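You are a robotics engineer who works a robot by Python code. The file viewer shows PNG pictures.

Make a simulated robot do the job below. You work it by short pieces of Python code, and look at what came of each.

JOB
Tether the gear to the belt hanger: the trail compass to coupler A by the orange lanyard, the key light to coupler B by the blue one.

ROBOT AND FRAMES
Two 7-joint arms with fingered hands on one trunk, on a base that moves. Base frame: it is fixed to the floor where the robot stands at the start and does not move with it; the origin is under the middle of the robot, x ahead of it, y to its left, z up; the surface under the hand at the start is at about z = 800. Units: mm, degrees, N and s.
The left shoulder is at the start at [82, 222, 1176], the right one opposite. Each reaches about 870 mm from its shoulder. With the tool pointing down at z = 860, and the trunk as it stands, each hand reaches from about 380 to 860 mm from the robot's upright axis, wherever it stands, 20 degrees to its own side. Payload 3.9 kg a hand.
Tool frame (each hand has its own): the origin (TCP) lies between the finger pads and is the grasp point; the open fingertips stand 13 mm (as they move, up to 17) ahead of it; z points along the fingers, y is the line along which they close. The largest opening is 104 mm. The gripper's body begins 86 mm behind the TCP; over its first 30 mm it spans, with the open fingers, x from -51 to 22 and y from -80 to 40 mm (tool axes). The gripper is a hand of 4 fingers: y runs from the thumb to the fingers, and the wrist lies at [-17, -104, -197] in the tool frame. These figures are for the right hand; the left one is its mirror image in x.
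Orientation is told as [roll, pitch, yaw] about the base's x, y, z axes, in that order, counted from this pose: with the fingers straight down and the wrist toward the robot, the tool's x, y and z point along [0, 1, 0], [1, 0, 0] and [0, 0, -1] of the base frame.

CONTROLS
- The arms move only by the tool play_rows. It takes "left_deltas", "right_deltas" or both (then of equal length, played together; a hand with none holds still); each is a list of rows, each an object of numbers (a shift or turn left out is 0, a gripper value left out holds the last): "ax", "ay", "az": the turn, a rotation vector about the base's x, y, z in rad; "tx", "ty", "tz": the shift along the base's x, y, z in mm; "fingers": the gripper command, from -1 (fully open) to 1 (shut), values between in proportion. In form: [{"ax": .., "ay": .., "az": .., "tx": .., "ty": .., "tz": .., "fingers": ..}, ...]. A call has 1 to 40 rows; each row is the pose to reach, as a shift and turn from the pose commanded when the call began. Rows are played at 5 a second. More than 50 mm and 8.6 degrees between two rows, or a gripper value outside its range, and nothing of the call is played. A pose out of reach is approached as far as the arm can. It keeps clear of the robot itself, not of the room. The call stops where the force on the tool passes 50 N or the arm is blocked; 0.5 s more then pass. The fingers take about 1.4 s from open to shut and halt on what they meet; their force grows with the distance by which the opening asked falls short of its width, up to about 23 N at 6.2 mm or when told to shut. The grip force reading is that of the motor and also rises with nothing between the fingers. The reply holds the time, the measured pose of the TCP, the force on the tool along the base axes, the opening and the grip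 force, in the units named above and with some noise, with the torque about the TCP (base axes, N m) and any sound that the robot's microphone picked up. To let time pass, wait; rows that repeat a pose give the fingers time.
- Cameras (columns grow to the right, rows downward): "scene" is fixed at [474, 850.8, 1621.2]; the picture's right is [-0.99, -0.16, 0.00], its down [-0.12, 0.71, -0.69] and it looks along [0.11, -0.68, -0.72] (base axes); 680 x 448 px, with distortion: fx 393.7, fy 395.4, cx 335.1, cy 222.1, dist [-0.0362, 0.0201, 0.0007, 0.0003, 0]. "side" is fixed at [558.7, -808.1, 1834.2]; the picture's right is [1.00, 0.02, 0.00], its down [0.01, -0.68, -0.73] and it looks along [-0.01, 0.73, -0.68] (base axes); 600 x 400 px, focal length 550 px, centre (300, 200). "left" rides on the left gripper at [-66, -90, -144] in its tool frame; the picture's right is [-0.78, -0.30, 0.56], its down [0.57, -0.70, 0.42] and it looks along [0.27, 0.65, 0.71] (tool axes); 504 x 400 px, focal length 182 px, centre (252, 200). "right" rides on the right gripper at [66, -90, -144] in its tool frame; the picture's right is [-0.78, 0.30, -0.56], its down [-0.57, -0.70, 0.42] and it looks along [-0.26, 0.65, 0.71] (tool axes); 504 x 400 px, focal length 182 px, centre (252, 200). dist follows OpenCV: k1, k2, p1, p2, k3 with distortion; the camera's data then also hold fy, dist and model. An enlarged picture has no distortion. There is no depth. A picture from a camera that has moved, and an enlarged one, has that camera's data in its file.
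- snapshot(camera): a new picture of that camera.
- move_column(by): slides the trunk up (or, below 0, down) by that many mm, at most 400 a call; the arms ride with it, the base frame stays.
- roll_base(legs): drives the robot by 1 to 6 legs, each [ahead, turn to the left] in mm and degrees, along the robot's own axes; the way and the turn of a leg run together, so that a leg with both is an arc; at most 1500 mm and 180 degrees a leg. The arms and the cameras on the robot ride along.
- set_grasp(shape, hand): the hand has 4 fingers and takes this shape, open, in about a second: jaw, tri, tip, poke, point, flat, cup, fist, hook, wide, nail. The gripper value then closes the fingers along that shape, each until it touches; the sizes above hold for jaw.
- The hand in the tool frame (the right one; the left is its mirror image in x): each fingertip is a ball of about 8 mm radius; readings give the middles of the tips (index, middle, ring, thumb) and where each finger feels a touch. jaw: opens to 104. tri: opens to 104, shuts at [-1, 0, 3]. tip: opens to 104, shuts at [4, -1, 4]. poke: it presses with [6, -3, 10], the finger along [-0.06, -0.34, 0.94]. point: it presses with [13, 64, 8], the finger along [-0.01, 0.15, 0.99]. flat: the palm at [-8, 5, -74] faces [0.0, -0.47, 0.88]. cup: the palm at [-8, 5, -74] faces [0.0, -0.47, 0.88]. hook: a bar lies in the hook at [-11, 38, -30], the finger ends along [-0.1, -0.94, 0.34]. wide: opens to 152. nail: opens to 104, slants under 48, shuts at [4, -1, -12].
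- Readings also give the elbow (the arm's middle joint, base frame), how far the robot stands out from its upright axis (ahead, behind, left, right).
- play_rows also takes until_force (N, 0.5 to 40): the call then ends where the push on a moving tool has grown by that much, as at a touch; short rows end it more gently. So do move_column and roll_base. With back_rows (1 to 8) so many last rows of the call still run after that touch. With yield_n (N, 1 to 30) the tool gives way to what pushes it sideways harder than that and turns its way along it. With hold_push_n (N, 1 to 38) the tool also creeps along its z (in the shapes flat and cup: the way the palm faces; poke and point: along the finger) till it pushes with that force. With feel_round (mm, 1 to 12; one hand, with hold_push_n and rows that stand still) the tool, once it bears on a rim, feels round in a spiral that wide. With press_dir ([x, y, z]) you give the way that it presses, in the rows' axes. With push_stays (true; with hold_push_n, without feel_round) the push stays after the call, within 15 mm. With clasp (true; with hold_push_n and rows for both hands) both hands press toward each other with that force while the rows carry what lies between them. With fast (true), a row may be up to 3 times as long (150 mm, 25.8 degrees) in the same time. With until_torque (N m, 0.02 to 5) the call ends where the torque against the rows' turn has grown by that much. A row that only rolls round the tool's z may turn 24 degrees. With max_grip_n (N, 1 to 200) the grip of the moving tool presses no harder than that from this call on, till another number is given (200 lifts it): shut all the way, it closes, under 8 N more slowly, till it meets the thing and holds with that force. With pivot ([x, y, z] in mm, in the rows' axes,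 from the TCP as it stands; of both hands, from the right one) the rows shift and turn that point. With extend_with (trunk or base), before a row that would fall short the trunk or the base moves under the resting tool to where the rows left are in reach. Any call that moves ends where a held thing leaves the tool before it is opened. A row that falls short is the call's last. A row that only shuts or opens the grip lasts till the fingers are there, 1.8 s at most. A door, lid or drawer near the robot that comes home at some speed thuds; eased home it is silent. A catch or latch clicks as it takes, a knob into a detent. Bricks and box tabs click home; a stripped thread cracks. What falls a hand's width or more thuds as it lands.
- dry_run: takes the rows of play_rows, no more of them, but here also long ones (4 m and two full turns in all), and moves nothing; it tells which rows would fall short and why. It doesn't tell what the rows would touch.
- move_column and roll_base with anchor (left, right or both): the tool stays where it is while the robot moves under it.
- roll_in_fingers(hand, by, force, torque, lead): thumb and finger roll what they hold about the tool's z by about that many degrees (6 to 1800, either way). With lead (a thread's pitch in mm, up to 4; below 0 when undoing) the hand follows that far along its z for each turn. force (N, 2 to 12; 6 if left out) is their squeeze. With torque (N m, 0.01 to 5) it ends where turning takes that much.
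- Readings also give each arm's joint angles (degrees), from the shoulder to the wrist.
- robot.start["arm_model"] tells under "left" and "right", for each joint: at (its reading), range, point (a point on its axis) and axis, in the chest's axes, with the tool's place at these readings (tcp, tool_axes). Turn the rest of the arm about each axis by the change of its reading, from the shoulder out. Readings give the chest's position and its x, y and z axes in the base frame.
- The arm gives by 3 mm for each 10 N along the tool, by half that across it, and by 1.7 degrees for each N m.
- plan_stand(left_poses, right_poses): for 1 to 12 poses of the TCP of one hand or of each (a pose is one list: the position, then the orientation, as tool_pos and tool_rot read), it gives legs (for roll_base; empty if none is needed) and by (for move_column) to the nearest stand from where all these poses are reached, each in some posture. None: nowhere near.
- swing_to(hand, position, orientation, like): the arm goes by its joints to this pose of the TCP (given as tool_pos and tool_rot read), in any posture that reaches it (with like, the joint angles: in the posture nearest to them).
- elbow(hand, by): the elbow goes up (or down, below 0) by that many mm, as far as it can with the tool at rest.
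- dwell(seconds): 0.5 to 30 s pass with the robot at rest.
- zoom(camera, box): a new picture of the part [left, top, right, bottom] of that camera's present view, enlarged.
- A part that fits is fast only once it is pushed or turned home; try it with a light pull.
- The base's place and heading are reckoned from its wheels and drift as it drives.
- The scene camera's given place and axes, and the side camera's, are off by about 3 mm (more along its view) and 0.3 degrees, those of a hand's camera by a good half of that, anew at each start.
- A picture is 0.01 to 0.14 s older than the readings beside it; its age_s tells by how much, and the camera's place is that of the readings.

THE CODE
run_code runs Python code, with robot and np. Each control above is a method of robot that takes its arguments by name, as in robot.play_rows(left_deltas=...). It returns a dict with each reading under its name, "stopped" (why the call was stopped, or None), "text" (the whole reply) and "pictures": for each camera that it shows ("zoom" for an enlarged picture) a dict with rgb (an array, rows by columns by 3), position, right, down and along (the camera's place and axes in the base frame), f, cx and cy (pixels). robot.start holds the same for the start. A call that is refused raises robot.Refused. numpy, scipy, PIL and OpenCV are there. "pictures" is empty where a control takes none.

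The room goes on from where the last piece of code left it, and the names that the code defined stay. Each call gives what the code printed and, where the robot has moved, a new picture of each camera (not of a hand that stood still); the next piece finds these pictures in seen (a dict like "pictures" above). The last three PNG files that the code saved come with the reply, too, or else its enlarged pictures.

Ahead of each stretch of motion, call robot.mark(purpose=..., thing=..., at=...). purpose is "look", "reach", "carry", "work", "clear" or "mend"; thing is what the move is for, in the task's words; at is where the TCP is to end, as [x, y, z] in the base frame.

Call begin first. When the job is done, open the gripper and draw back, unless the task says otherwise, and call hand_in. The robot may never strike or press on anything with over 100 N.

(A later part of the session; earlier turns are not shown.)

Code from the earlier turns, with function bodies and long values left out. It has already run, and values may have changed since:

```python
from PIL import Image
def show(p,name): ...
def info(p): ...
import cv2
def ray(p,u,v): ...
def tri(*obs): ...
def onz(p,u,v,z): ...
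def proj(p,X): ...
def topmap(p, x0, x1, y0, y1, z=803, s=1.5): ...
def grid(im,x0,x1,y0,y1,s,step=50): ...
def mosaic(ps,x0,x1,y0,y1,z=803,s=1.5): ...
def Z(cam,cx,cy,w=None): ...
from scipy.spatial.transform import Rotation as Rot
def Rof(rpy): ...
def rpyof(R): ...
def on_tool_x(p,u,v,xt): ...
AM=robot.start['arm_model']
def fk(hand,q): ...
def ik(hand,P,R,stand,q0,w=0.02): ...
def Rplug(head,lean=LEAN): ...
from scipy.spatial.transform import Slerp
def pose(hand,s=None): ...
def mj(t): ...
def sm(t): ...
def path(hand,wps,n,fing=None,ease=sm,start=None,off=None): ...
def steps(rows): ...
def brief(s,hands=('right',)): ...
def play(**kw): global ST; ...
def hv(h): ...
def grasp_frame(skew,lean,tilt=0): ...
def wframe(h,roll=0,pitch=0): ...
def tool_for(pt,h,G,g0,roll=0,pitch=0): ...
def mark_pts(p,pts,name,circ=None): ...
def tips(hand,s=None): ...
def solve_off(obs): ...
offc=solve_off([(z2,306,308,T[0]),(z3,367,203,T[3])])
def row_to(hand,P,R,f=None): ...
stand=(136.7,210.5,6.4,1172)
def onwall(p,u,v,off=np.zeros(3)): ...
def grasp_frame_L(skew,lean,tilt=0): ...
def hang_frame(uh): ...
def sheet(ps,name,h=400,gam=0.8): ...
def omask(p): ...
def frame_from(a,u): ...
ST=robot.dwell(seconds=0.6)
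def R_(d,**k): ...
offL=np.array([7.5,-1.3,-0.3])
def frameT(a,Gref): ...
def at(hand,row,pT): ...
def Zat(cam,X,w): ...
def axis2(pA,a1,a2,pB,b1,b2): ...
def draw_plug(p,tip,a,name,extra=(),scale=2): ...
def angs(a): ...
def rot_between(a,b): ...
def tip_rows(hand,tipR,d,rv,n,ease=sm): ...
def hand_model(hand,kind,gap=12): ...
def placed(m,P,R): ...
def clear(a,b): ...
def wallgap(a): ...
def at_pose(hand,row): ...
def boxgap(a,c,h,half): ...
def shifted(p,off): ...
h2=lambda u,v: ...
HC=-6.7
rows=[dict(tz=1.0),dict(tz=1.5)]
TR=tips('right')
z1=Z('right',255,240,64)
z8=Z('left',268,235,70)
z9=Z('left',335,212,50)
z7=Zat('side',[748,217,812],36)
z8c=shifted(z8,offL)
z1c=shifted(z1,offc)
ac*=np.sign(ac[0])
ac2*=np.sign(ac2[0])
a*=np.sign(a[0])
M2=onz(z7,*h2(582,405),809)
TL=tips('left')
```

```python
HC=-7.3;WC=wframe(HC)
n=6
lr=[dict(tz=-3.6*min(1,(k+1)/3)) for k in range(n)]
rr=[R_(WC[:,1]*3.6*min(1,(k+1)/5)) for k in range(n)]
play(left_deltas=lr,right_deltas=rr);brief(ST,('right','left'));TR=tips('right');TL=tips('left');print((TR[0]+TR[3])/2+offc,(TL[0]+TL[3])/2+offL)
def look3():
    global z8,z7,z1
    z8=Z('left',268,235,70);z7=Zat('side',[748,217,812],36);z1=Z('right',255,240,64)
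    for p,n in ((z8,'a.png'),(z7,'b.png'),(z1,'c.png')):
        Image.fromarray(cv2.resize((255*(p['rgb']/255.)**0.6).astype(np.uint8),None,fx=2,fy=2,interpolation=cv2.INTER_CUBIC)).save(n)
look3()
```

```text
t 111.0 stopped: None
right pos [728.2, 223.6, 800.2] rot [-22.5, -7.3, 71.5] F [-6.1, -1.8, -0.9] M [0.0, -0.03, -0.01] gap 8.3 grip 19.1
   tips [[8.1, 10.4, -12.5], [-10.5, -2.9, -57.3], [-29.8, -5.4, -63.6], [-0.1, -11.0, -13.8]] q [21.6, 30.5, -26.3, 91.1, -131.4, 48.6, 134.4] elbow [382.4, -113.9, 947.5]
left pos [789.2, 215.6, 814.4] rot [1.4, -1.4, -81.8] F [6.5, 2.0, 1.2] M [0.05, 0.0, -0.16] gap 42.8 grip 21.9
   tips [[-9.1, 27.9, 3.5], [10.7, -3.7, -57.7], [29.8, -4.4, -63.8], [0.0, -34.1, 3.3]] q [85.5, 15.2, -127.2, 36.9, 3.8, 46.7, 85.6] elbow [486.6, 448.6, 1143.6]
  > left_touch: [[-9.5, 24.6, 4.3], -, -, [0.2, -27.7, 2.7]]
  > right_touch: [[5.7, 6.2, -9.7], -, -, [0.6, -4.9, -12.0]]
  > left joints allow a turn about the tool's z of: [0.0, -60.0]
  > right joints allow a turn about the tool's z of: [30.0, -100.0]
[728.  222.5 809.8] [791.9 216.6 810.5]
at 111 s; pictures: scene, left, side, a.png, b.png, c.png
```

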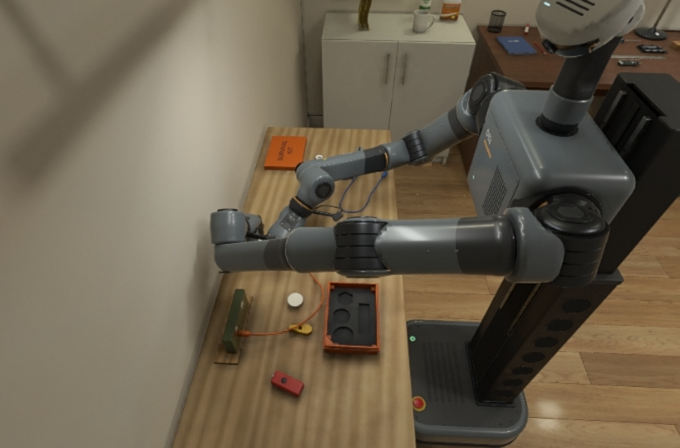

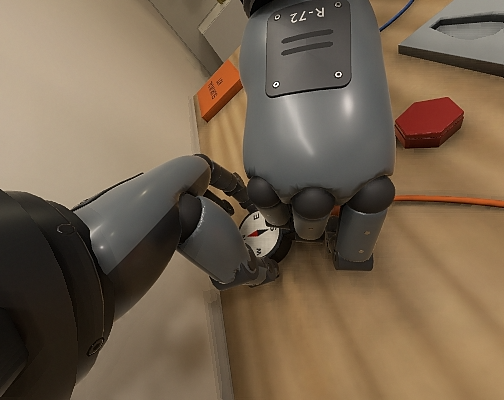

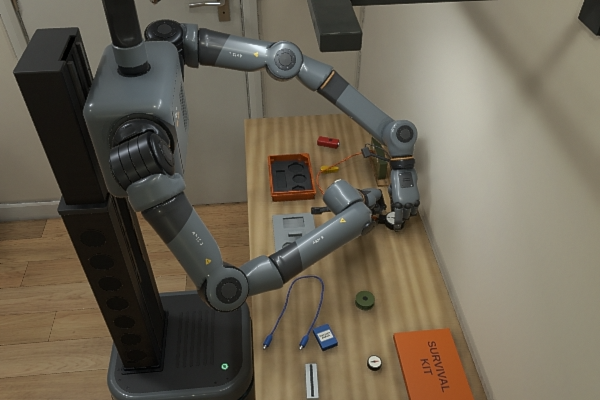

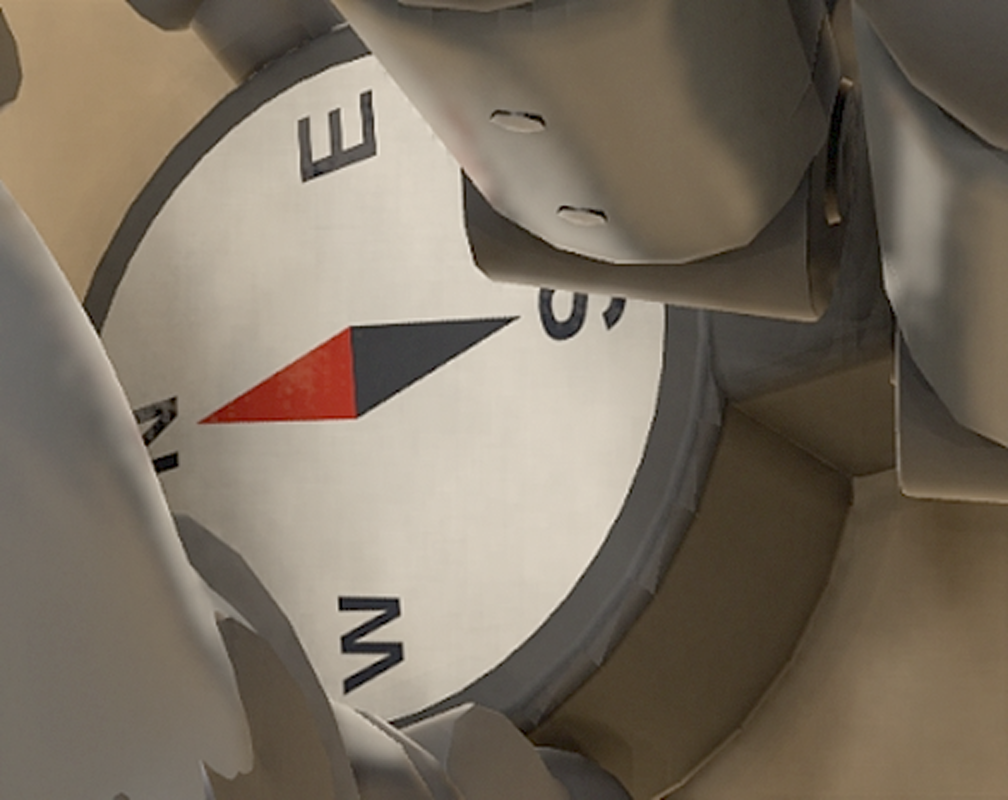

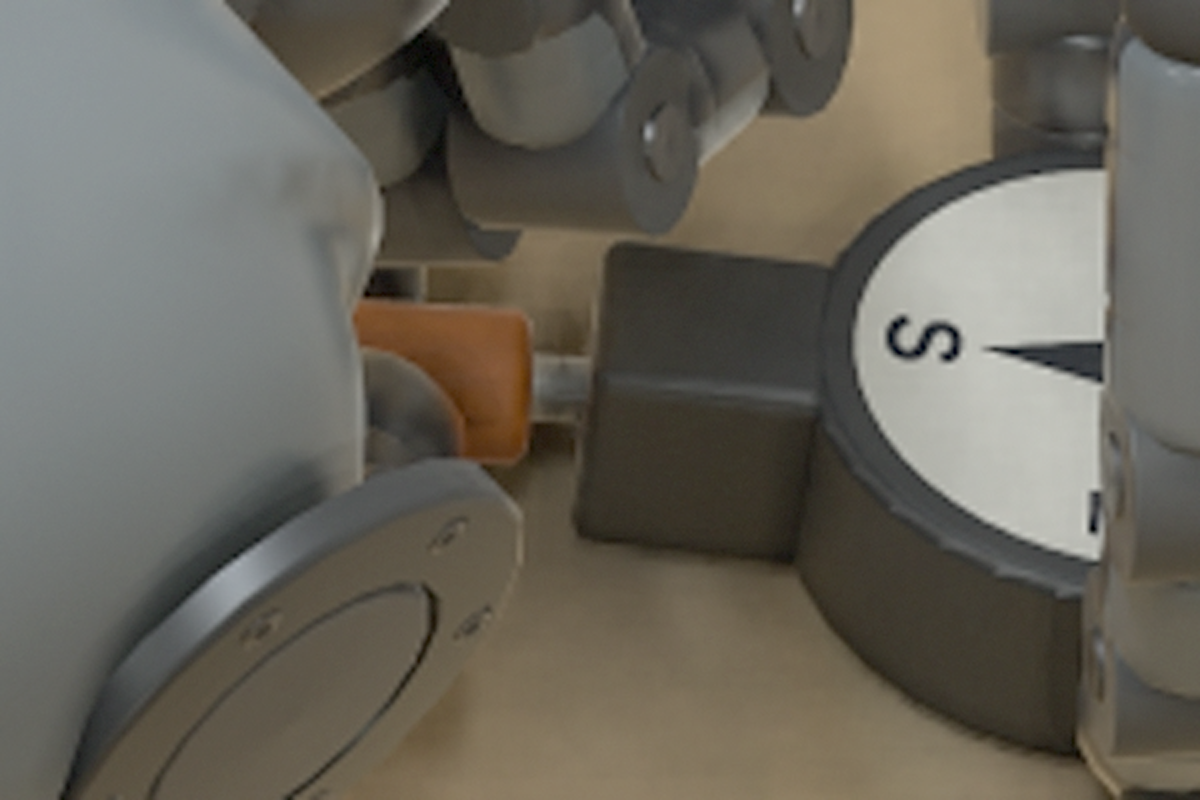

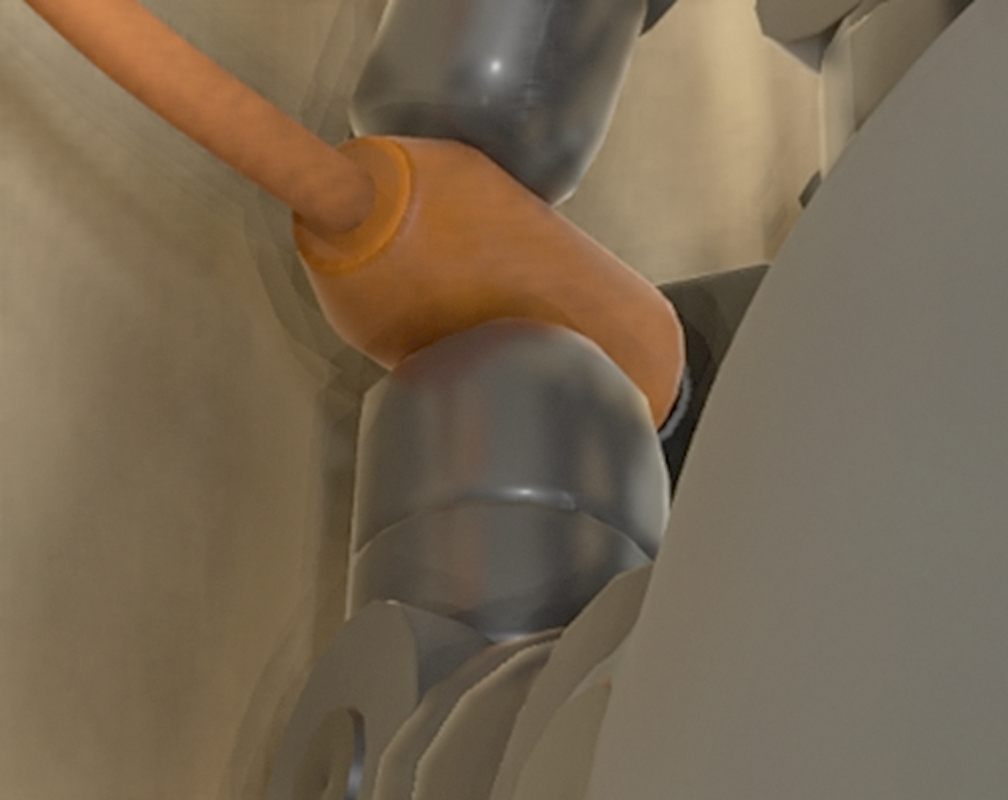

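```python
M2=onz(z7,*h2(588,390),809);print(M2)
rv=np.radians(-5.5)*np.array([0,0,1.])-np.radians(1.5)*WC[:,1]
rows=tip_rows('right',M2-offc,-3.5*WC[:,1]+1.0*hv(HC),rv,6,ease=lambda t:min(1,t*1.2))
play(right_deltas=rows);brief(ST,('right','left'));TR=tips('right');TL=tips('left');print((TR[0]+TR[3])/2+offc,(TL[0]+TL[3])/2+offL)
look3()
```

```text
[747.7 221.2 809. ]
t 112.5 stopped: None
right pos [730.2, 222.5, 800.6] rot [-23.5, -8.0, 66.5] F [-6.2, 0.7, -1.6] M [-0.02, -0.02, 0.02] gap 8.2 grip 18.9
   tips [[8.1, 10.4, -12.5], [-10.5, -2.9, -57.3], [-29.8, -5.4, -63.6], [-0.1, -11.0, -13.8]] q [19.8, 29.1, -25.3, 93.9, -139.5, 48.5, 141.9] elbow [370.7, -110.7, 938.8]
left pos [788.1, 213.5, 815.9] rot [1.4, -1.4, -81.5] F [7.7, -0.1, 0.8] M [0.03, -0.01, 0.0] gap 43.0 grip 21.8
   tips [[-9.5, 29.3, 4.7], [10.7, -3.7, -57.7], [29.8, -4.4, -63.8], [0.0, -34.1, 3.3]] q [85.5, 15.1, -127.1, 37.0, 3.9, 46.6, 85.8] elbow [487.4, 447.9, 1141.5]
  > left_touch: [[-9.0, 23.6, 4.0], -, -, [0.6, -28.1, 2.9]]
  > right_touch: [[4.9, 6.2, -8.9], -, -, [0.3, -6.1, -12.3]]
  > right joints allow a turn about the tool's z of: [20.0, -110.0]
[729.9 222.1 810. ] [790.7 213.8 811.4]
at 112 s; pictures: scene, right, side, a.png, b.png, c.png
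```

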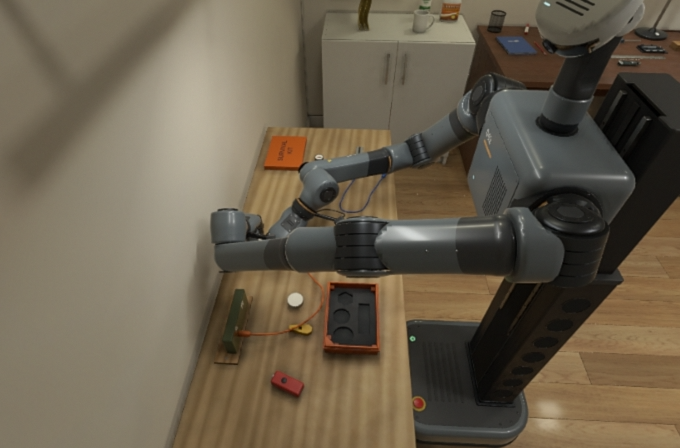

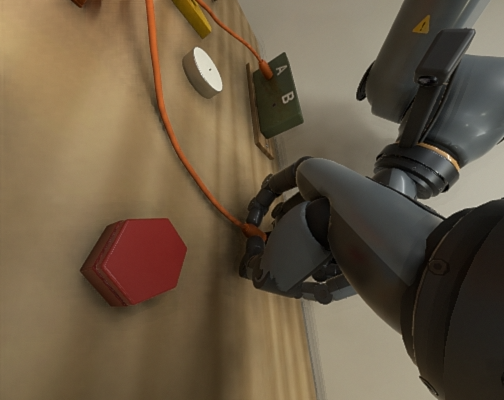

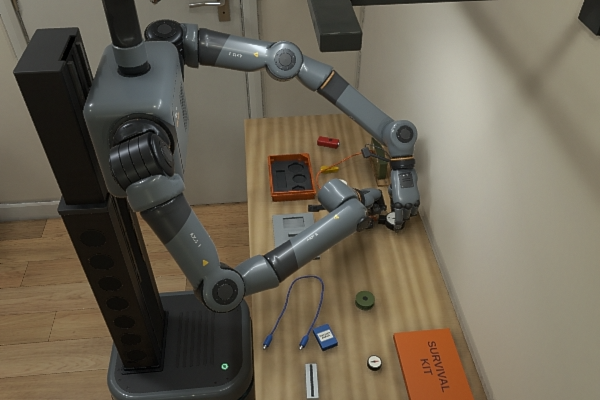

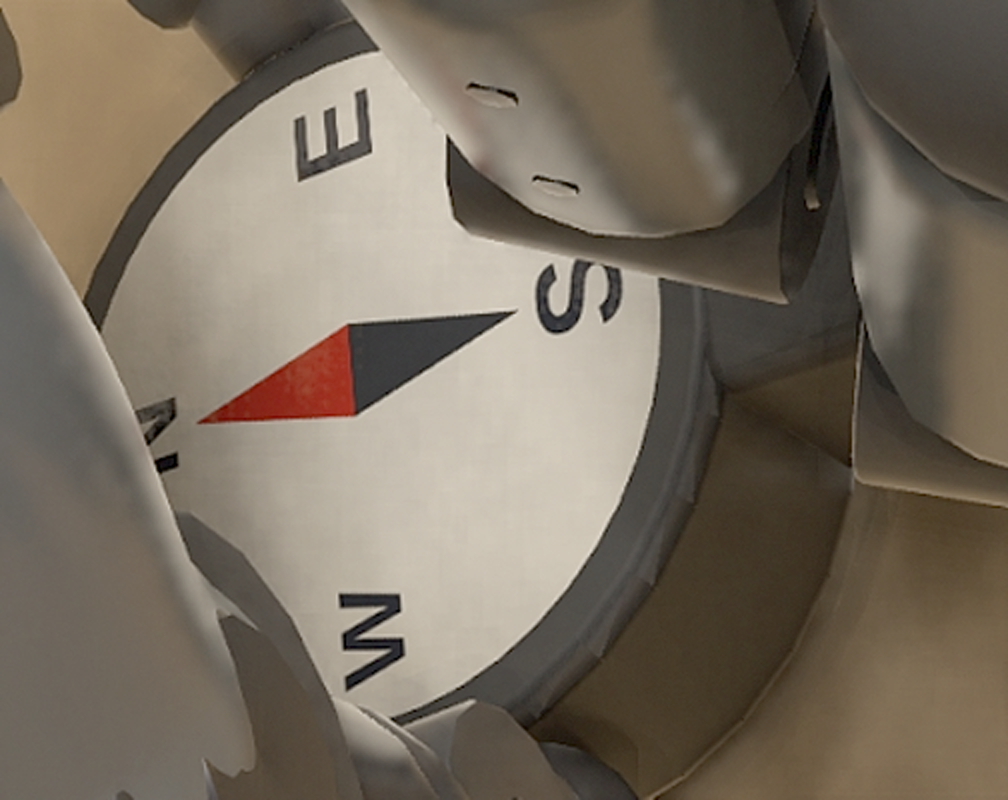

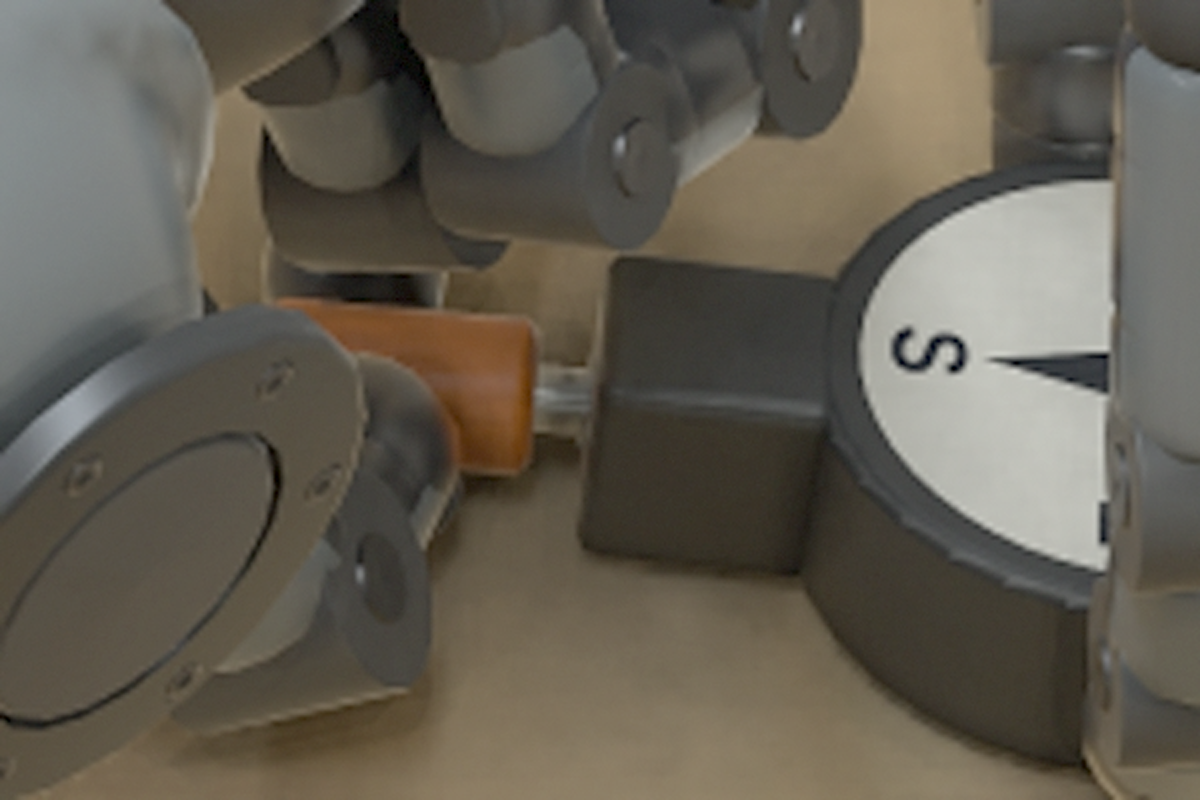

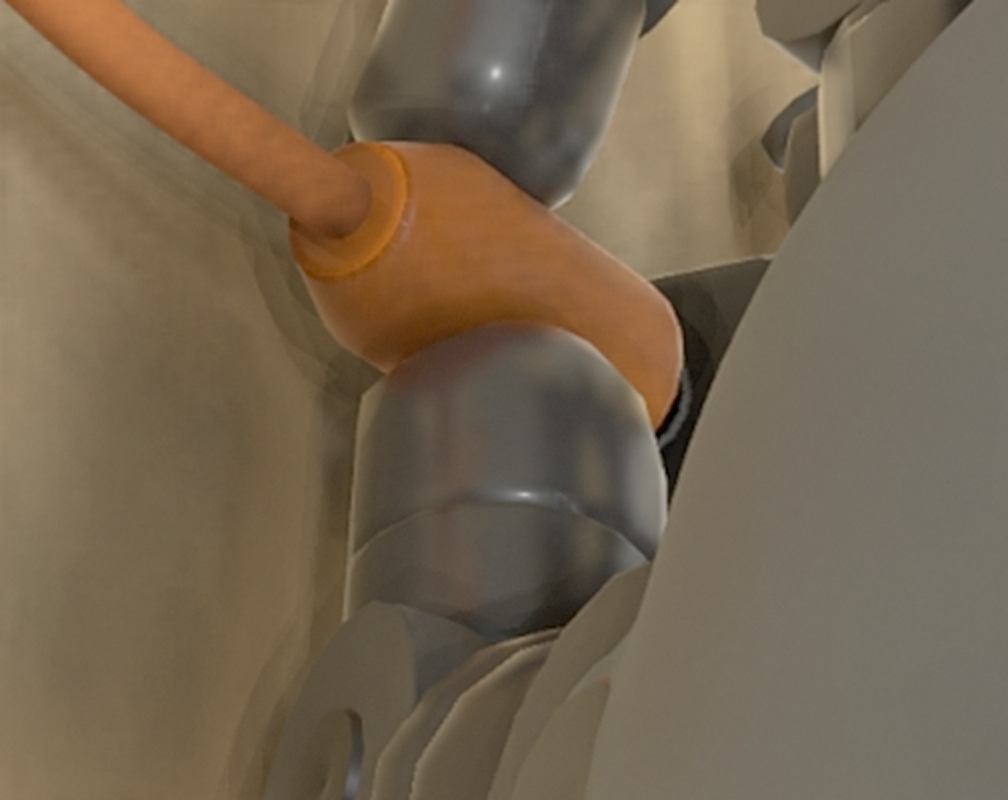

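```python
z8c=shifted(z8,offL);z1c=shifted(z1,offc)
ac=axis2(z8c,h2(196,423),h2(517,312),z7,h2(610,395),h2(820,415));ac*=np.sign(ac[0]);print('compass',angs(ac))
M2=onz(z7,*h2(592,402),809)
for hh,pp in ((-7,0),(-7,2),(-5,0),(-5,-2),(-3,-2)):
    v=wframe(hh,0,pp)[:,0];p1=proj(z7,M2);p2=proj(z7,M2-25*v);q1=proj(z1c,M2);q2=proj(z1c,M2-32*v)
    print(hh,pp,'side slope',np.degrees(np.arctan2(*(p1-p2)[::-1])).round(1),'right cam vec',((q1-q2)*2).round(0))
print('wall gap left',wallgap(placed(hand_model('left','tip',45),*pose('left'))),'hands',clear(placed(hand_model('left','tip',45),*pose('left')),placed(hand_model('right','nail',8),*pose('right'))))
```

```text
compass [-7.5  0.7]
-7 0 side slope 5.6 right cam vec [275. 190.]
-7 2 side slope 4.2 right cam vec [292. 186.]
-5 0 side slope 4.2 right cam vec [276. 172.]
-5 -2 side slope 5.6 right cam vec [259. 176.]
-3 -2 side slope 4.2 right cam vec [260. 157.]
wall gap left 13.3 hands (np.float64(6.9), array([775., 252., 900.]), array([741., 240., 893.]))
at 112 s; pictures: none, as the robot has not moved
```

```python
HC=-7.2;WC=wframe(HC);PR,RR=pose('right');piv=M2-offc
def wig_rows(P0,piv,adv,n,amp,yaw0=0):
    rows=[]
    for k in range(1,n+1):
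        ph=2*np.pi*k/5;e=min(1,k/2)*min(1,(n-k)/1.5)
        rv=np.radians(yaw0*min(1,k/2)+e*amp*np.sin(ph))*WC[:,2]+np.radians(e*amp*np.cos(ph))*WC[:,1]
        t=piv+Rot.from_rotvec(rv).as_matrix()@(P0-piv)-P0+adv*k/n*WC[:,0]
        rows.append(R_(t,ax=float(rv[0]),ay=float(rv[1]),az=float(rv[2])))
    return rows
n=11
rr=wig_rows(PR,piv,10,n,1.8,-1.2);lr=[R_(-9*(k+1)/n*WC[:,0]) for k in range(n)]
play(right_deltas=rr,left_deltas=lr,until_force=12);brief(ST,('right','left'));TR=tips('right');TL=tips('left');print((TR[0]+TR[3])/2+offc,(TL[0]+TL[3])/2+offL)
look3()
```

```text
t 115.1 stopped: None
right pos [735.5, 222.3, 800.9] rot [-23.5, -7.6, 65.4] F [-16.5, 3.4, -1.9] M [-0.02, -0.16, 0.01] gap 8.7 grip 19.1
   tips [[8.1, 10.4, -12.5], [-10.5, -2.9, -57.3], [-29.8, -5.4, -63.6], [1.0, -12.2, -13.8]] q [20.3, 27.7, -24.6, 93.0, -141.3, 49.3, 142.7] elbow [371.5, -100.9, 941.1]
left pos [785.4, 214.6, 818.9] rot [1.7, -1.8, -81.3] F [17.7, -2.8, 0.7] M [-0.04, -0.04, -0.01] gap 42.7 grip 22.0
   tips [[-9.5, 29.3, 4.7], [10.7, -3.7, -57.7], [29.8, -4.4, -63.8], [3.3, -32.4, 4.0]] q [86.7, 17.6, -126.0, 41.8, 2.9, 43.8, 85.7] elbow [491.3, 456.0, 1154.9]
  > left_touch: [[-8.7, 24.5, 4.0], -, -, [1.2, -28.2, 3.1]]
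  > right_touch: [[6.0, 6.2, -10.3], -, -, [2.1, -6.0, -12.4]]
  > left joints allow a turn about the tool's z of: [10.0, -50.0]
  > right joints allow a turn about the tool's z of: [20.0, -100.0]
  > heard: snap
[734.6 221.9 810. ] [789.8 214.2 814.1]
at 115 s; pictures: scene, right, left, side, a.png, b.png, c.png
```

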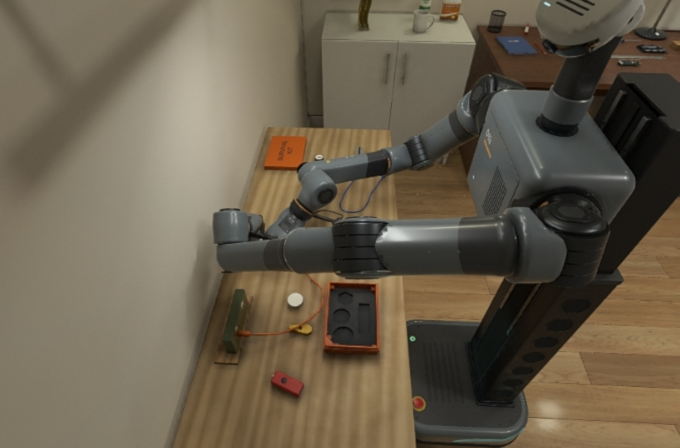

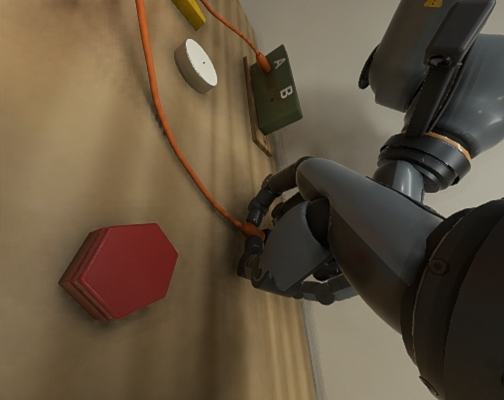

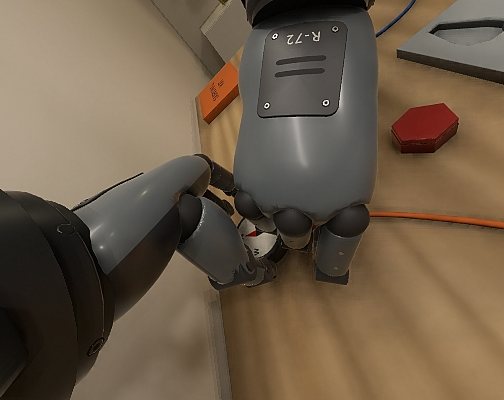

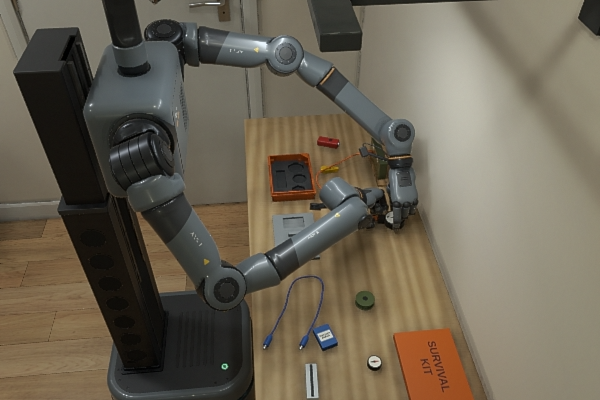

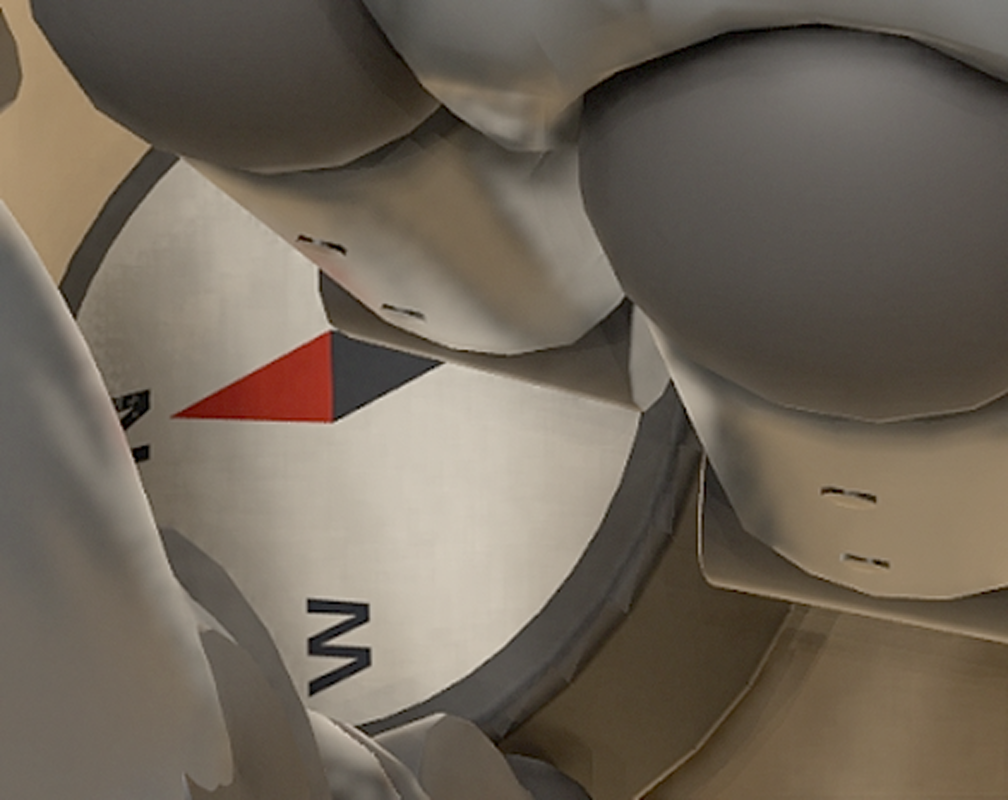

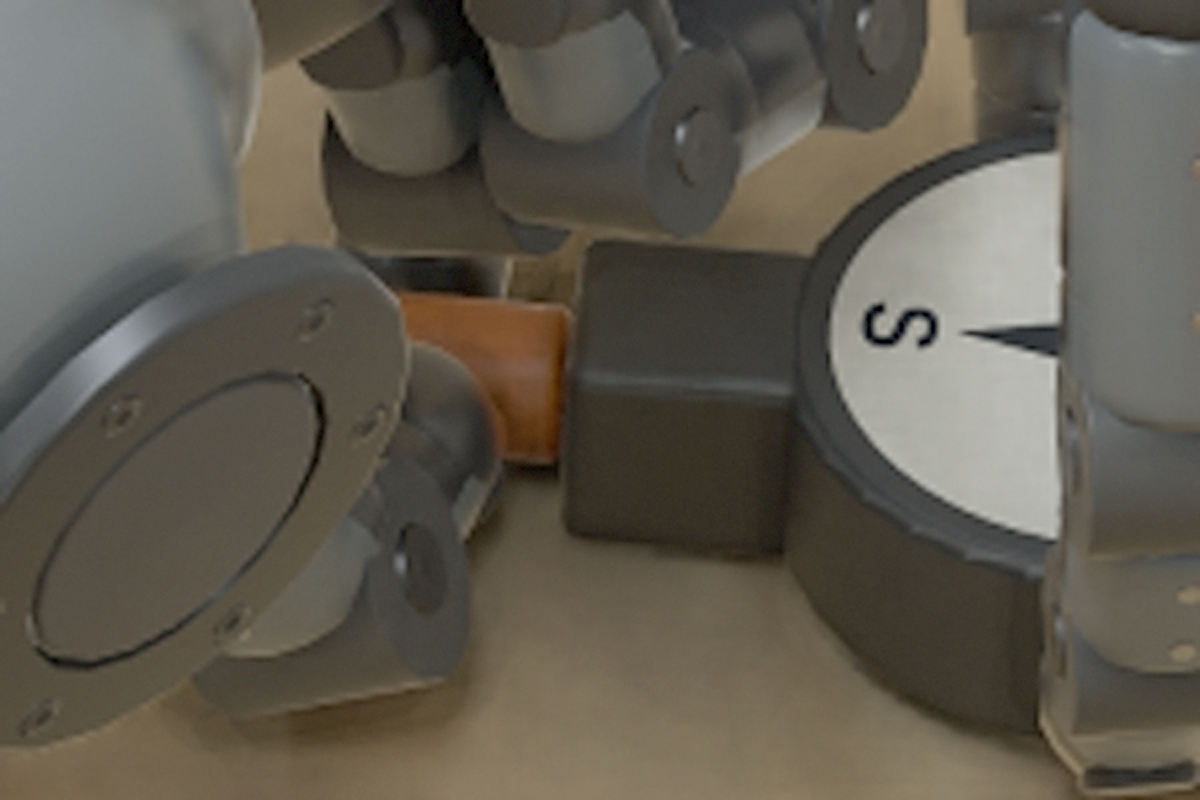

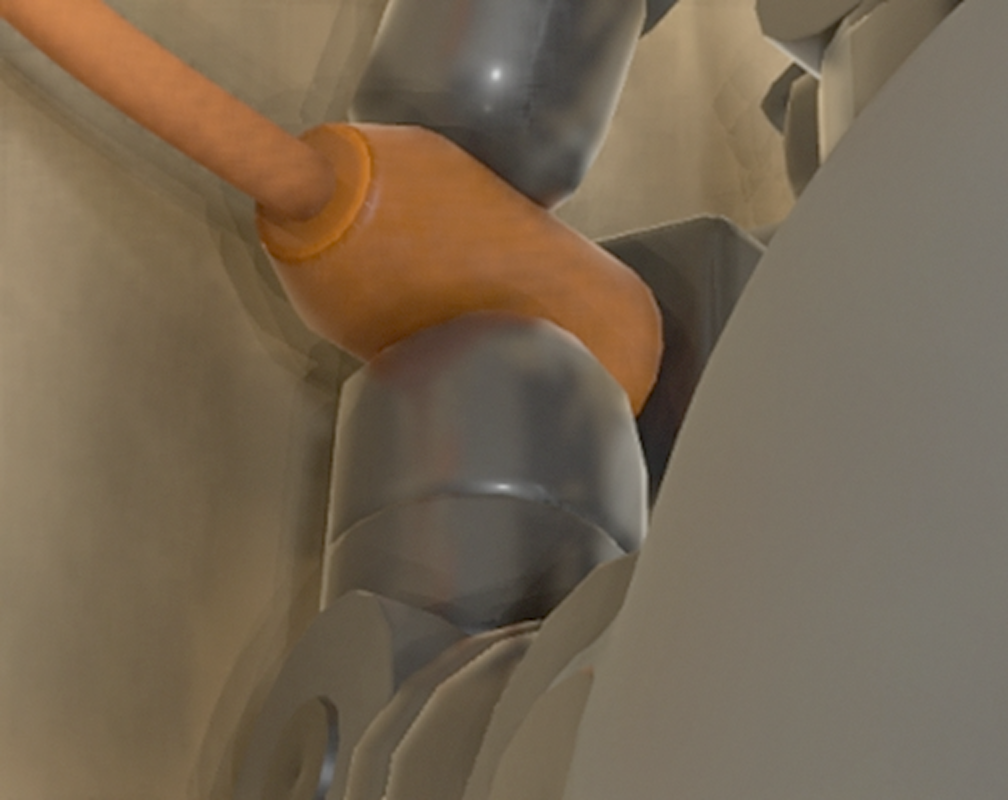

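```python
rr=[R_(-WC[:,0]*s) for s in (3,6,9,12,14,15,15,15)]
lr=[dict(tz=-float(z)) for z in (0.5,1,1.5,2,2,2,2,2)]
play(right_deltas=rr,left_deltas=lr);brief(ST,('right','left'))
f=np.array(ST['right_wrist_force'])@WC[:,0];print(f)
if f<2.2:
    s=min(7,(3-f)/1.0)
    play(right_deltas=[R_(-WC[:,0]*s*u) for u in (0.35,0.7,1,1,1,1)]);brief(ST,('right','left'))
z7=Zat('side',[742,217,812],40)
```

```text
t 116.8 stopped: None
right pos [725.4, 222.2, 801.3] rot [-23.9, -7.7, 65.1] F [-4.0, -1.1, -1.3] M [0.02, -0.02, 0.01] gap 7.8 grip 18.8
   tips [[8.1, 10.4, -12.5], [-10.5, -2.9, -57.3], [-29.8, -5.4, -63.6], [0.0, -11.1, -14.5]] q [18.6, 28.0, -24.4, 95.6, -142.8, 49.8, 143.8] elbow [364.9, -106.8, 936.2]
left pos [779.6, 215.1, 814.7] rot [1.3, -1.3, -81.8] F [4.1, 2.5, 3.8] M [0.1, 0.01, -0.2] gap 42.9 grip 22.0
   tips [[-9.5, 29.3, 4.7], [10.7, -3.7, -57.7], [29.8, -4.4, -63.8], [-0.7, -34.2, 2.6]] q [86.5, 17.6, -126.1, 42.2, 2.7, 44.1, 85.7] elbow [489.6, 458.4, 1153.1]
  > left_touch: [[-8.7, 24.4, 3.9], -, -, [-1.4, -27.6, 3.2]]
  > right_touch: [[4.4, 5.1, -8.9], -, -, [2.2, -5.9, -12.8]]
  > left joints allow a turn about the tool's z of: [10.0, -60.0]
  > right joints allow a turn about the tool's z of: [20.0, -110.0]
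-3.8305922483371764
t 118.3 stopped: None
right pos [720.5, 222.0, 802.1] rot [-24.0, -7.8, 65.0] F [2.2, -2.5, -1.7] M [0.02, 0.05, 0.0] gap 6.4 grip 18.6
   tips [[8.1, 10.4, -12.5], [-10.5, -2.9, -57.3], [-29.8, -5.4, -63.6], [-0.9, -10.7, -12.5]] q [18.3, 28.7, -25.1, 96.7, -143.3, 49.7, 145.1] elbow [364.0, -109.9, 937.1]
left pos [777.8, 215.9, 815.0] rot [1.0, -1.3, -81.9] F [-1.7, 2.4, 4.6] M [0.14, 0.03, -0.1] gap 43.6 grip 22.0
   tips [[-8.9, 27.0, 4.0], [10.7, -3.7, -57.7], [29.8, -4.4, -63.8], [-1.2, -33.1, 3.4]] q [86.6, 17.7, -126.2, 42.6, 2.5, 44.1, 85.8] elbow [490.3, 457.9, 1155.5]
  > left_touch: [[-8.4, 24.3, 4.4], -, -, [-2.2, -28.8, 2.8]]
  > right_touch: [[5.0, 4.6, -8.4], -, -, [1.2, -6.1, -12.0]]
  > right joints allow a turn about the tool's z of: [20.0, -110.0]
at 118 s; pictures: scene, right, left, side, 308_zoom.png
```

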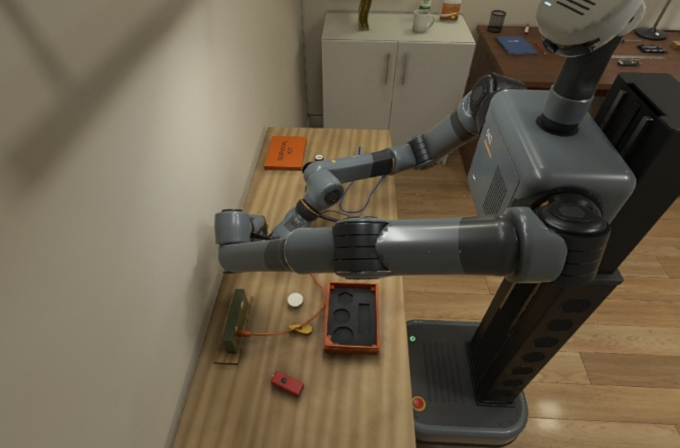

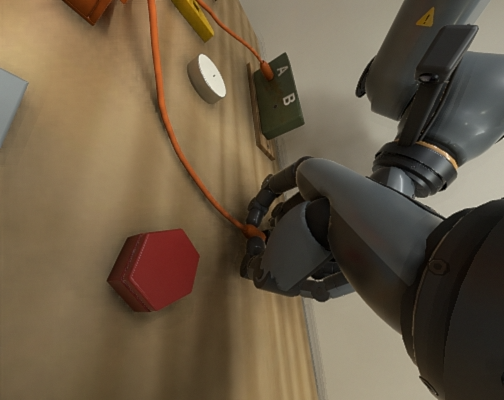

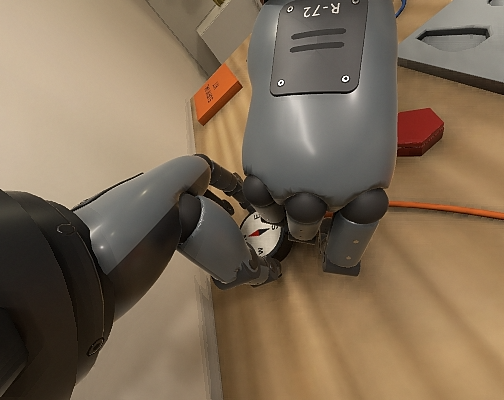

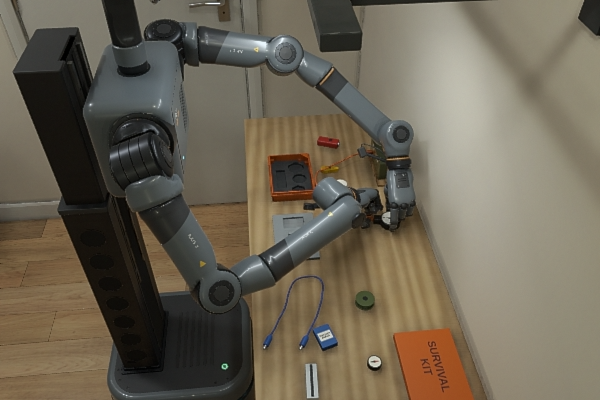

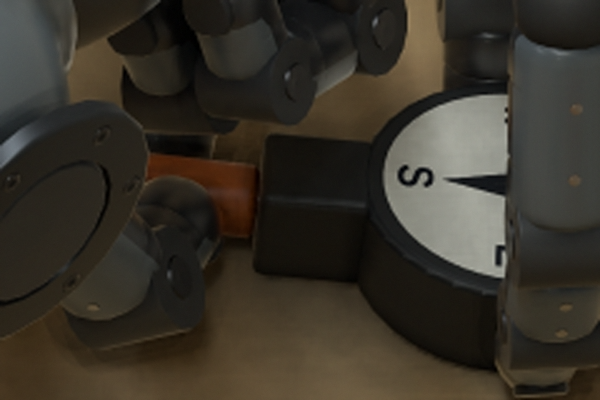

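```python
zb_=Z('side',290,340,75);zk=Zat('scene',[620,555,812],60);zk2=Zat('side',[620,555,812],44)
```

```text
at 118 s; pictures: 310_zoom.png, 312_zoom.png, 314_zoom.png
```

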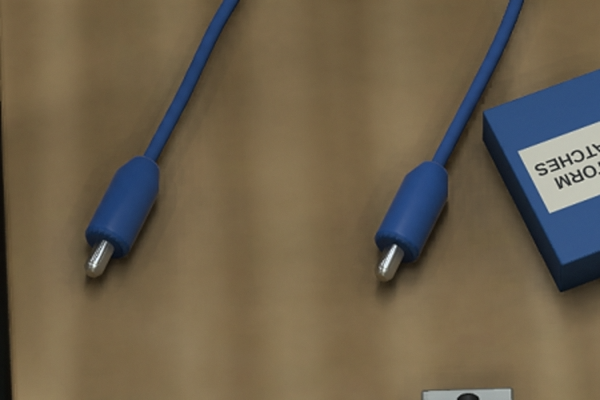

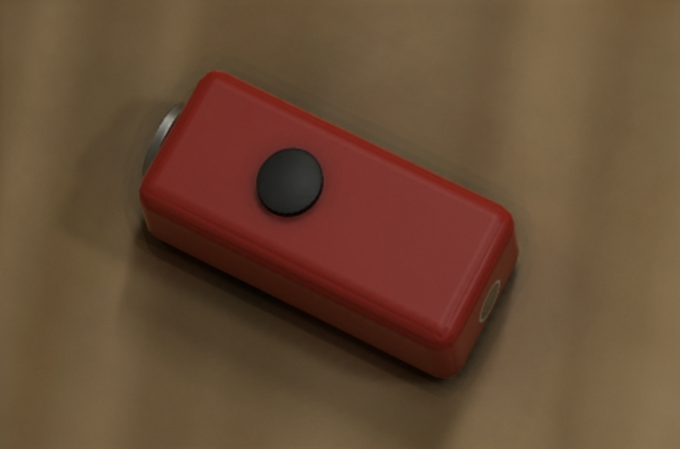

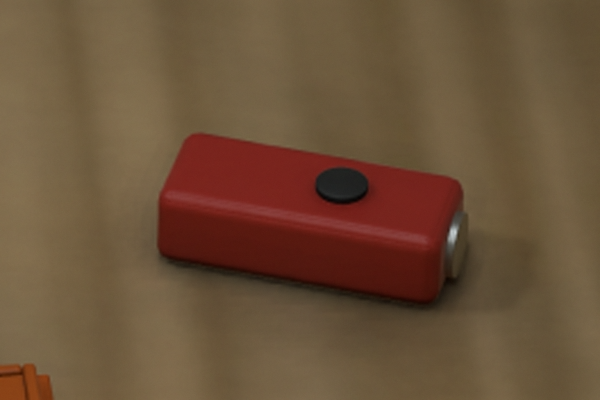

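```python
b1s=onz(zb_,95,269,805.7);b1b=onz(zb_,147,164,805.7);b2s=onz(zb_,386,273,805.7);b2b=onz(zb_,435,168,805.7)
HB=np.degrees(np.arctan2(*(b1s-b1b)[1::-1]));print(b1s,b1b,HB,np.linalg.norm(b1s-b1b),b2s,b2b)
print('key button',tri((zk,289,180),(zk2,342,183)))
pb1=b1s-(7+15)*hv(HB)-offc;print(pb1)
Gb=grasp_frame(16,18,2);gB=np.array([4.2,-2.2,-12.5])
PR,RR=pose('right')
Pb,Rb=tool_for([pb1[0],pb1[1],850],HB,Gb,gB);print(Pb,rpyof(Rb))
sl=Slerp([0,1],Rot.from_matrix([RR,Rb]))
wr=[(PR+[-8,0,40],RR),([650,170,900],sl(0.2).as_matrix()),([540,-40,915],sl(0.75).as_matrix()),(Pb,Rb)]
rr=path('right',wr,30);print(steps(rr))
print(robot.dry_run(right_deltas=rr)['text'])
def follow(hand,rows,q=None,step=3,w=2):
    q=np.array(ST[hand+'_joint angles']) if q is None else q
    for k in list(range(step-1,len(rows),step)):
        P,R=at_pose(hand,rows[k]);q,e,el=ik(hand,P,R,stand,q,w=w);print(k,round(e,1),q.round(0),el.round(0))
    return q
q=follow('right',rr)
rng=np.random.default_rng(0);rg=np.array(AM['right']['range']);sols=[]
for i in range(25):
    q,e,el=ik('right',Pb,Rb,stand,rng.uniform(rg[:,0],rg[:,1]),w=0.02)
    if e<1 and not any(np.abs(q-s).max()<15 for s in sols):sols.append(q);print('sol',q.round(0),el.round(0))
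```

```text
[ 472.  -170.5  805.7] [ 484.  -137.9  805.7] -110.24464431355987 34.724465554072225 [ 549.4 -170.4  805.7] [ 562.2 -137.9  805.7]
key button (array([629.5, 551.6, 819.5]), array([0.3, 0.3]))
[ 471.  -147.6  806.6]
[ 469.5 -155.8  839.6] [-16.8  -6.7 -34.9]
(np.float64(29.8), np.float64(6.4))
right hand would fall short: row 12, 13, 14, 15, 16, 17, 18, 19, 20, 21, 22, 23, 24, 25, 26, 27, 28, 29, 30 (row 12: joint 5, 7 at its end (1 is at the shoulder); short by 22.0 mm and 6.0 degrees; another posture of the arm reaches the last pose; with extend_with the robot looks for a place from which the rows are in reach)
right fingertips at the last pose, as now bent (base frame): [[482.0, -150.0, 850.0], [464.0, -144.0, 897.0], [452.0, -155.0, 909.0], [460.0, -145.0, 851.0]]
2 0.1 [  19.   29.  -24.   99. -143.   52.  146.] [ 367. -111.  937.]
5 0.2 [  19.   29.  -22.  105. -146.   58.  151.] [ 368. -112.  937.]
8 0.5 [  12.   28.  -17.  121. -157.   70.  164.] [ 337. -117.  926.]
11 13.9 [   2.   27.  -10.  135. -164.   80.  172.] [ 283. -124.  913.]
14 41.2 [ -12.   21.    6.  144. -164.   84.  172.] [ 207. -114.  904.]
17 68.9 [ -17.   14.   20.  144. -164.   87.  172.] [175. -90. 900.]
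20 81.9 [ -23.    8.   31.  144. -164.   85.  172.] [140. -64. 901.]
23 76.6 [ -33.   -1.   35.  144. -164.   74.  172.] [ 88. -20. 917.]
26 69.2 [ -39.   -8.   37.  144. -164.   66.  172.] [ 62.  16. 932.]
29 66.9 [ -41.  -10.   37.  144. -164.   64.  172.] [ 56.  28. 937.]
sol [ -28.  111.   -6.  144. -148.   81.  -72.] [ 285. -274. 1259.]
sol [-41.   7.  -8. 143. -35. -78.  37.] [ 54. -39. 939.]
at 118 s; pictures: scene, side
```

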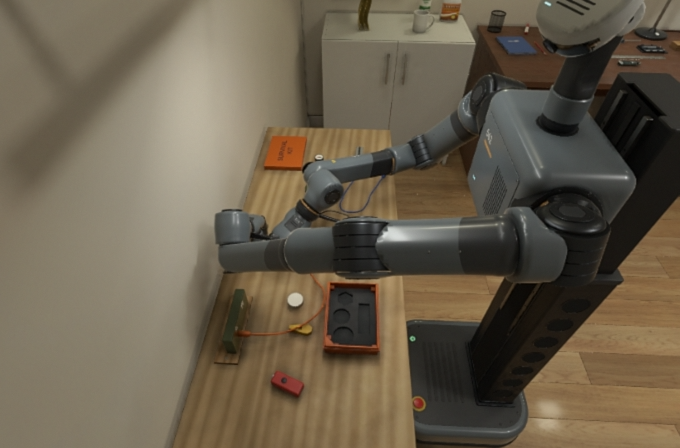

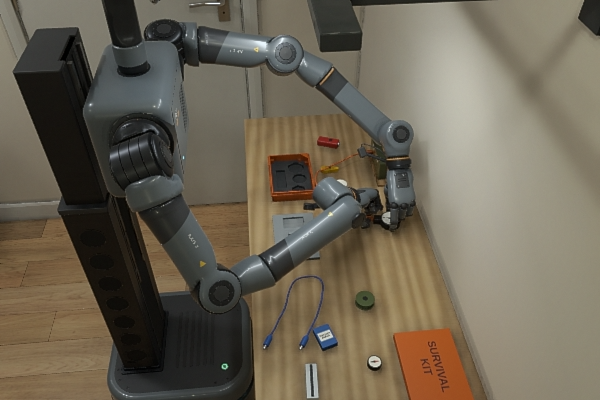

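```python
Ks=np.array([591.2,561.7,808.5]);HK=-14.8
def TF(p,h,pitch=0): return tool_for(p,h,Gb,gB,0,pitch)
def dense(wps,n=4):
    out=[]
    for (P1,R1),(P2,R2) in zip(wps[:-1],wps[1:]):
        s=Slerp([0,1],Rot.from_matrix([R1,R2]))
        for k in range(1,n+1): out.append((P1+(P2-P1)*k/n,s(k/n).as_matrix()))
    return out
pick=TF([pb1[0],pb1[1],810],HB)
lift=[pick,TF([475,-135,870],HB+8),TF([510,-70,970],-65,5),TF([555,-10,1090],-30,12),TF([580,40,1260],-15,22),TF([705,315,1310],-10,25),TF([615,238,1020],-15,5),TF([570,400,1170],-15,15),TF([540,570,950],HK),TF(Ks-offc-14*hv(HK),HK)]
for name,st in (('trunk+130',(136.7,210.5,6.4,1302)),('trunk+60',(136.7,210.5,6.4,1232)),('back120',(17.5,197,6.4,1172)),('turn-25',(136.7,210.5,-18.6,1172))):
    print(name)
    q,e,el=ik('right',*pick,st,np.array([-20,20,-10,130,-30,-80,30.]),w=0.05);print('  pick',round(e,1),q.round(0),el.round(0))
    for i,(P,R) in enumerate(dense(lift,3)):
        s2=st if (i<12 or name.startswith('trunk')) else stand
        q,e,el=ik('right',P,R,s2,q,w=0.6)
        if i%3==2:print('  ',i//3+1,round(e,1),q.round(0),el.round(0))
```

```text
trunk+130
  pick 0.0 [-36.  40. -25. 115. -32. -70.  84.] [ 100. -184. 1111.]
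   1 0.0 [-41.  47. -23. 127. -29. -71.  78.] [  92. -208. 1143.]
   2 0.6 [-45.  70. -16. 144. -23. -57.  62.] [ 136. -272. 1233.]
   3 33.6 [-66.  95.  24. 144. -13. -27.  59.] [ 210. -290. 1355.]
   4 60.0 [-66.  99.  81. 144.  83. -39.  -5.] [ 236. -281. 1392.]
   5 45.0 [-66. 147.  83. 122.  47. -39.  38.] [ 421. -150. 1452.]
   6 60.5 [-66. 147.  42. 130.  -4. -27.  93.] [ 423. -161. 1434.]
   7 121.5 [-66. 147.  73. 141.  30. -43.  67.] [ 423. -152. 1447.]
   8 341.9 [-66. 147.  56. 140.   8. -24.  93.] [ 424. -156. 1440.]
   9 422.9 [-66. 147.  45. 136. -10. -20. 105.] [ 423. -160. 1435.]
trunk+60
  pick 0.0 [-43.  20. -13. 127. -36. -69.  59.] [  50.  -97. 1018.]
   1 0.1 [-46.  21. -12. 138. -32. -70.  48.] [  40. -104. 1030.]
   2 52.1 [-29. -23. -10. 144. -28. -68. -31.] [130. 108. 982.]
   3 63.5 [  25.  -23.   16.  144.  -10. -115.  -66.] [346. 126. 995.]
   4 76.9 [  42.  -23.    5.  144.  -15. -115.  -67.] [ 399.  151. 1043.]
   5 0.0 [  63.   -4.  -17.  108.    8. -101.  -26.] [ 487.  110. 1117.]
   6 0.1 [ 13.  15. -36. 134.   8. -85. -11.] [329. -46. 961.]
   7 0.1 [  52.    0.  -50.  119.    4. -104.   11.] [ 465.   82. 1065.]
   8 0.1 [ 58.  -9. -75.  80.  11. -71.  42.] [ 447.  133. 1076.]
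   9 0.1 [ 56. -12. -91.  57.   9. -49.  54.] [ 431.  143. 1066.]
back120
  pick 0.0 [-17.  12.  -7. 121. -32. -83.  42.] [ 57. -77. 893.]
   1 0.0 [-14.  12.  -5. 130. -27. -88.  30.] [ 70. -79. 891.]
   2 0.1 [ -4.  18.  -4. 141.  -5. -92.  -1.] [ 130. -102.  895.]
   3 0.1 [ 18.  31.   5. 140.  34. -98. -18.] [ 247. -149.  949.]
   4 0.0 [ 46.  57.   1. 129.  64. -90. -13.] [ 330. -207. 1104.]
   5 0.0 [ 88.  41. -43. 110.  52. -82.   8.] [ 532.  -56. 1231.]
   6 0.1 [ 47.  57. -52. 141.  34. -72.  29.] [ 454. -180. 1086.]
   7 0.0 [ 88.  30. -60. 124.  43. -92.  42.] [ 541.    2. 1209.]
   8 0.0 [ 85.   1. -85.  88.  34. -68.  59.] [ 506.  134. 1139.]
   9 0.0 [ 73.  -6. -97.  70.  23. -53.  63.] [ 480.  140. 1072.]
turn-25
  pick 0.0 [-17.  13. -29. 124. -36. -80.  38.] [ 56. -51. 892.]
   1 0.0 [-14.  12. -28. 133. -32. -85.  25.] [ 70. -49. 889.]
   2 0.2 [ -3.   5. -28. 144. -14. -92. -13.] [139. -39. 882.]
   3 0.1 [  25.    2.  -17.  143.   19. -109.  -31.] [279. -61. 921.]
   4 0.0 [  59.   28.  -12.  133.   58. -100.  -13.] [ 371. -185. 1080.]
   5 0.0 [ 85.  37. -38. 109.  48. -86.   5.] [ 537.  -40. 1211.]
   6 0.1 [ 43.  53. -49. 141.  33. -76.  25.] [ 449. -171. 1061.]
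   7 0.0 [ 86.  28. -59. 124.  41. -94.  40.] [ 541.    8. 1194.]
   8 0.0 [ 84.   0. -84.  88.  33. -69.  58.] [ 505.  133. 1132.]
   9 0.0 [ 73.  -6. -96.  70.  22. -53.  63.] [ 479.  139. 1069.]
at 118 s; pictures: none, as the robot has not moved
```

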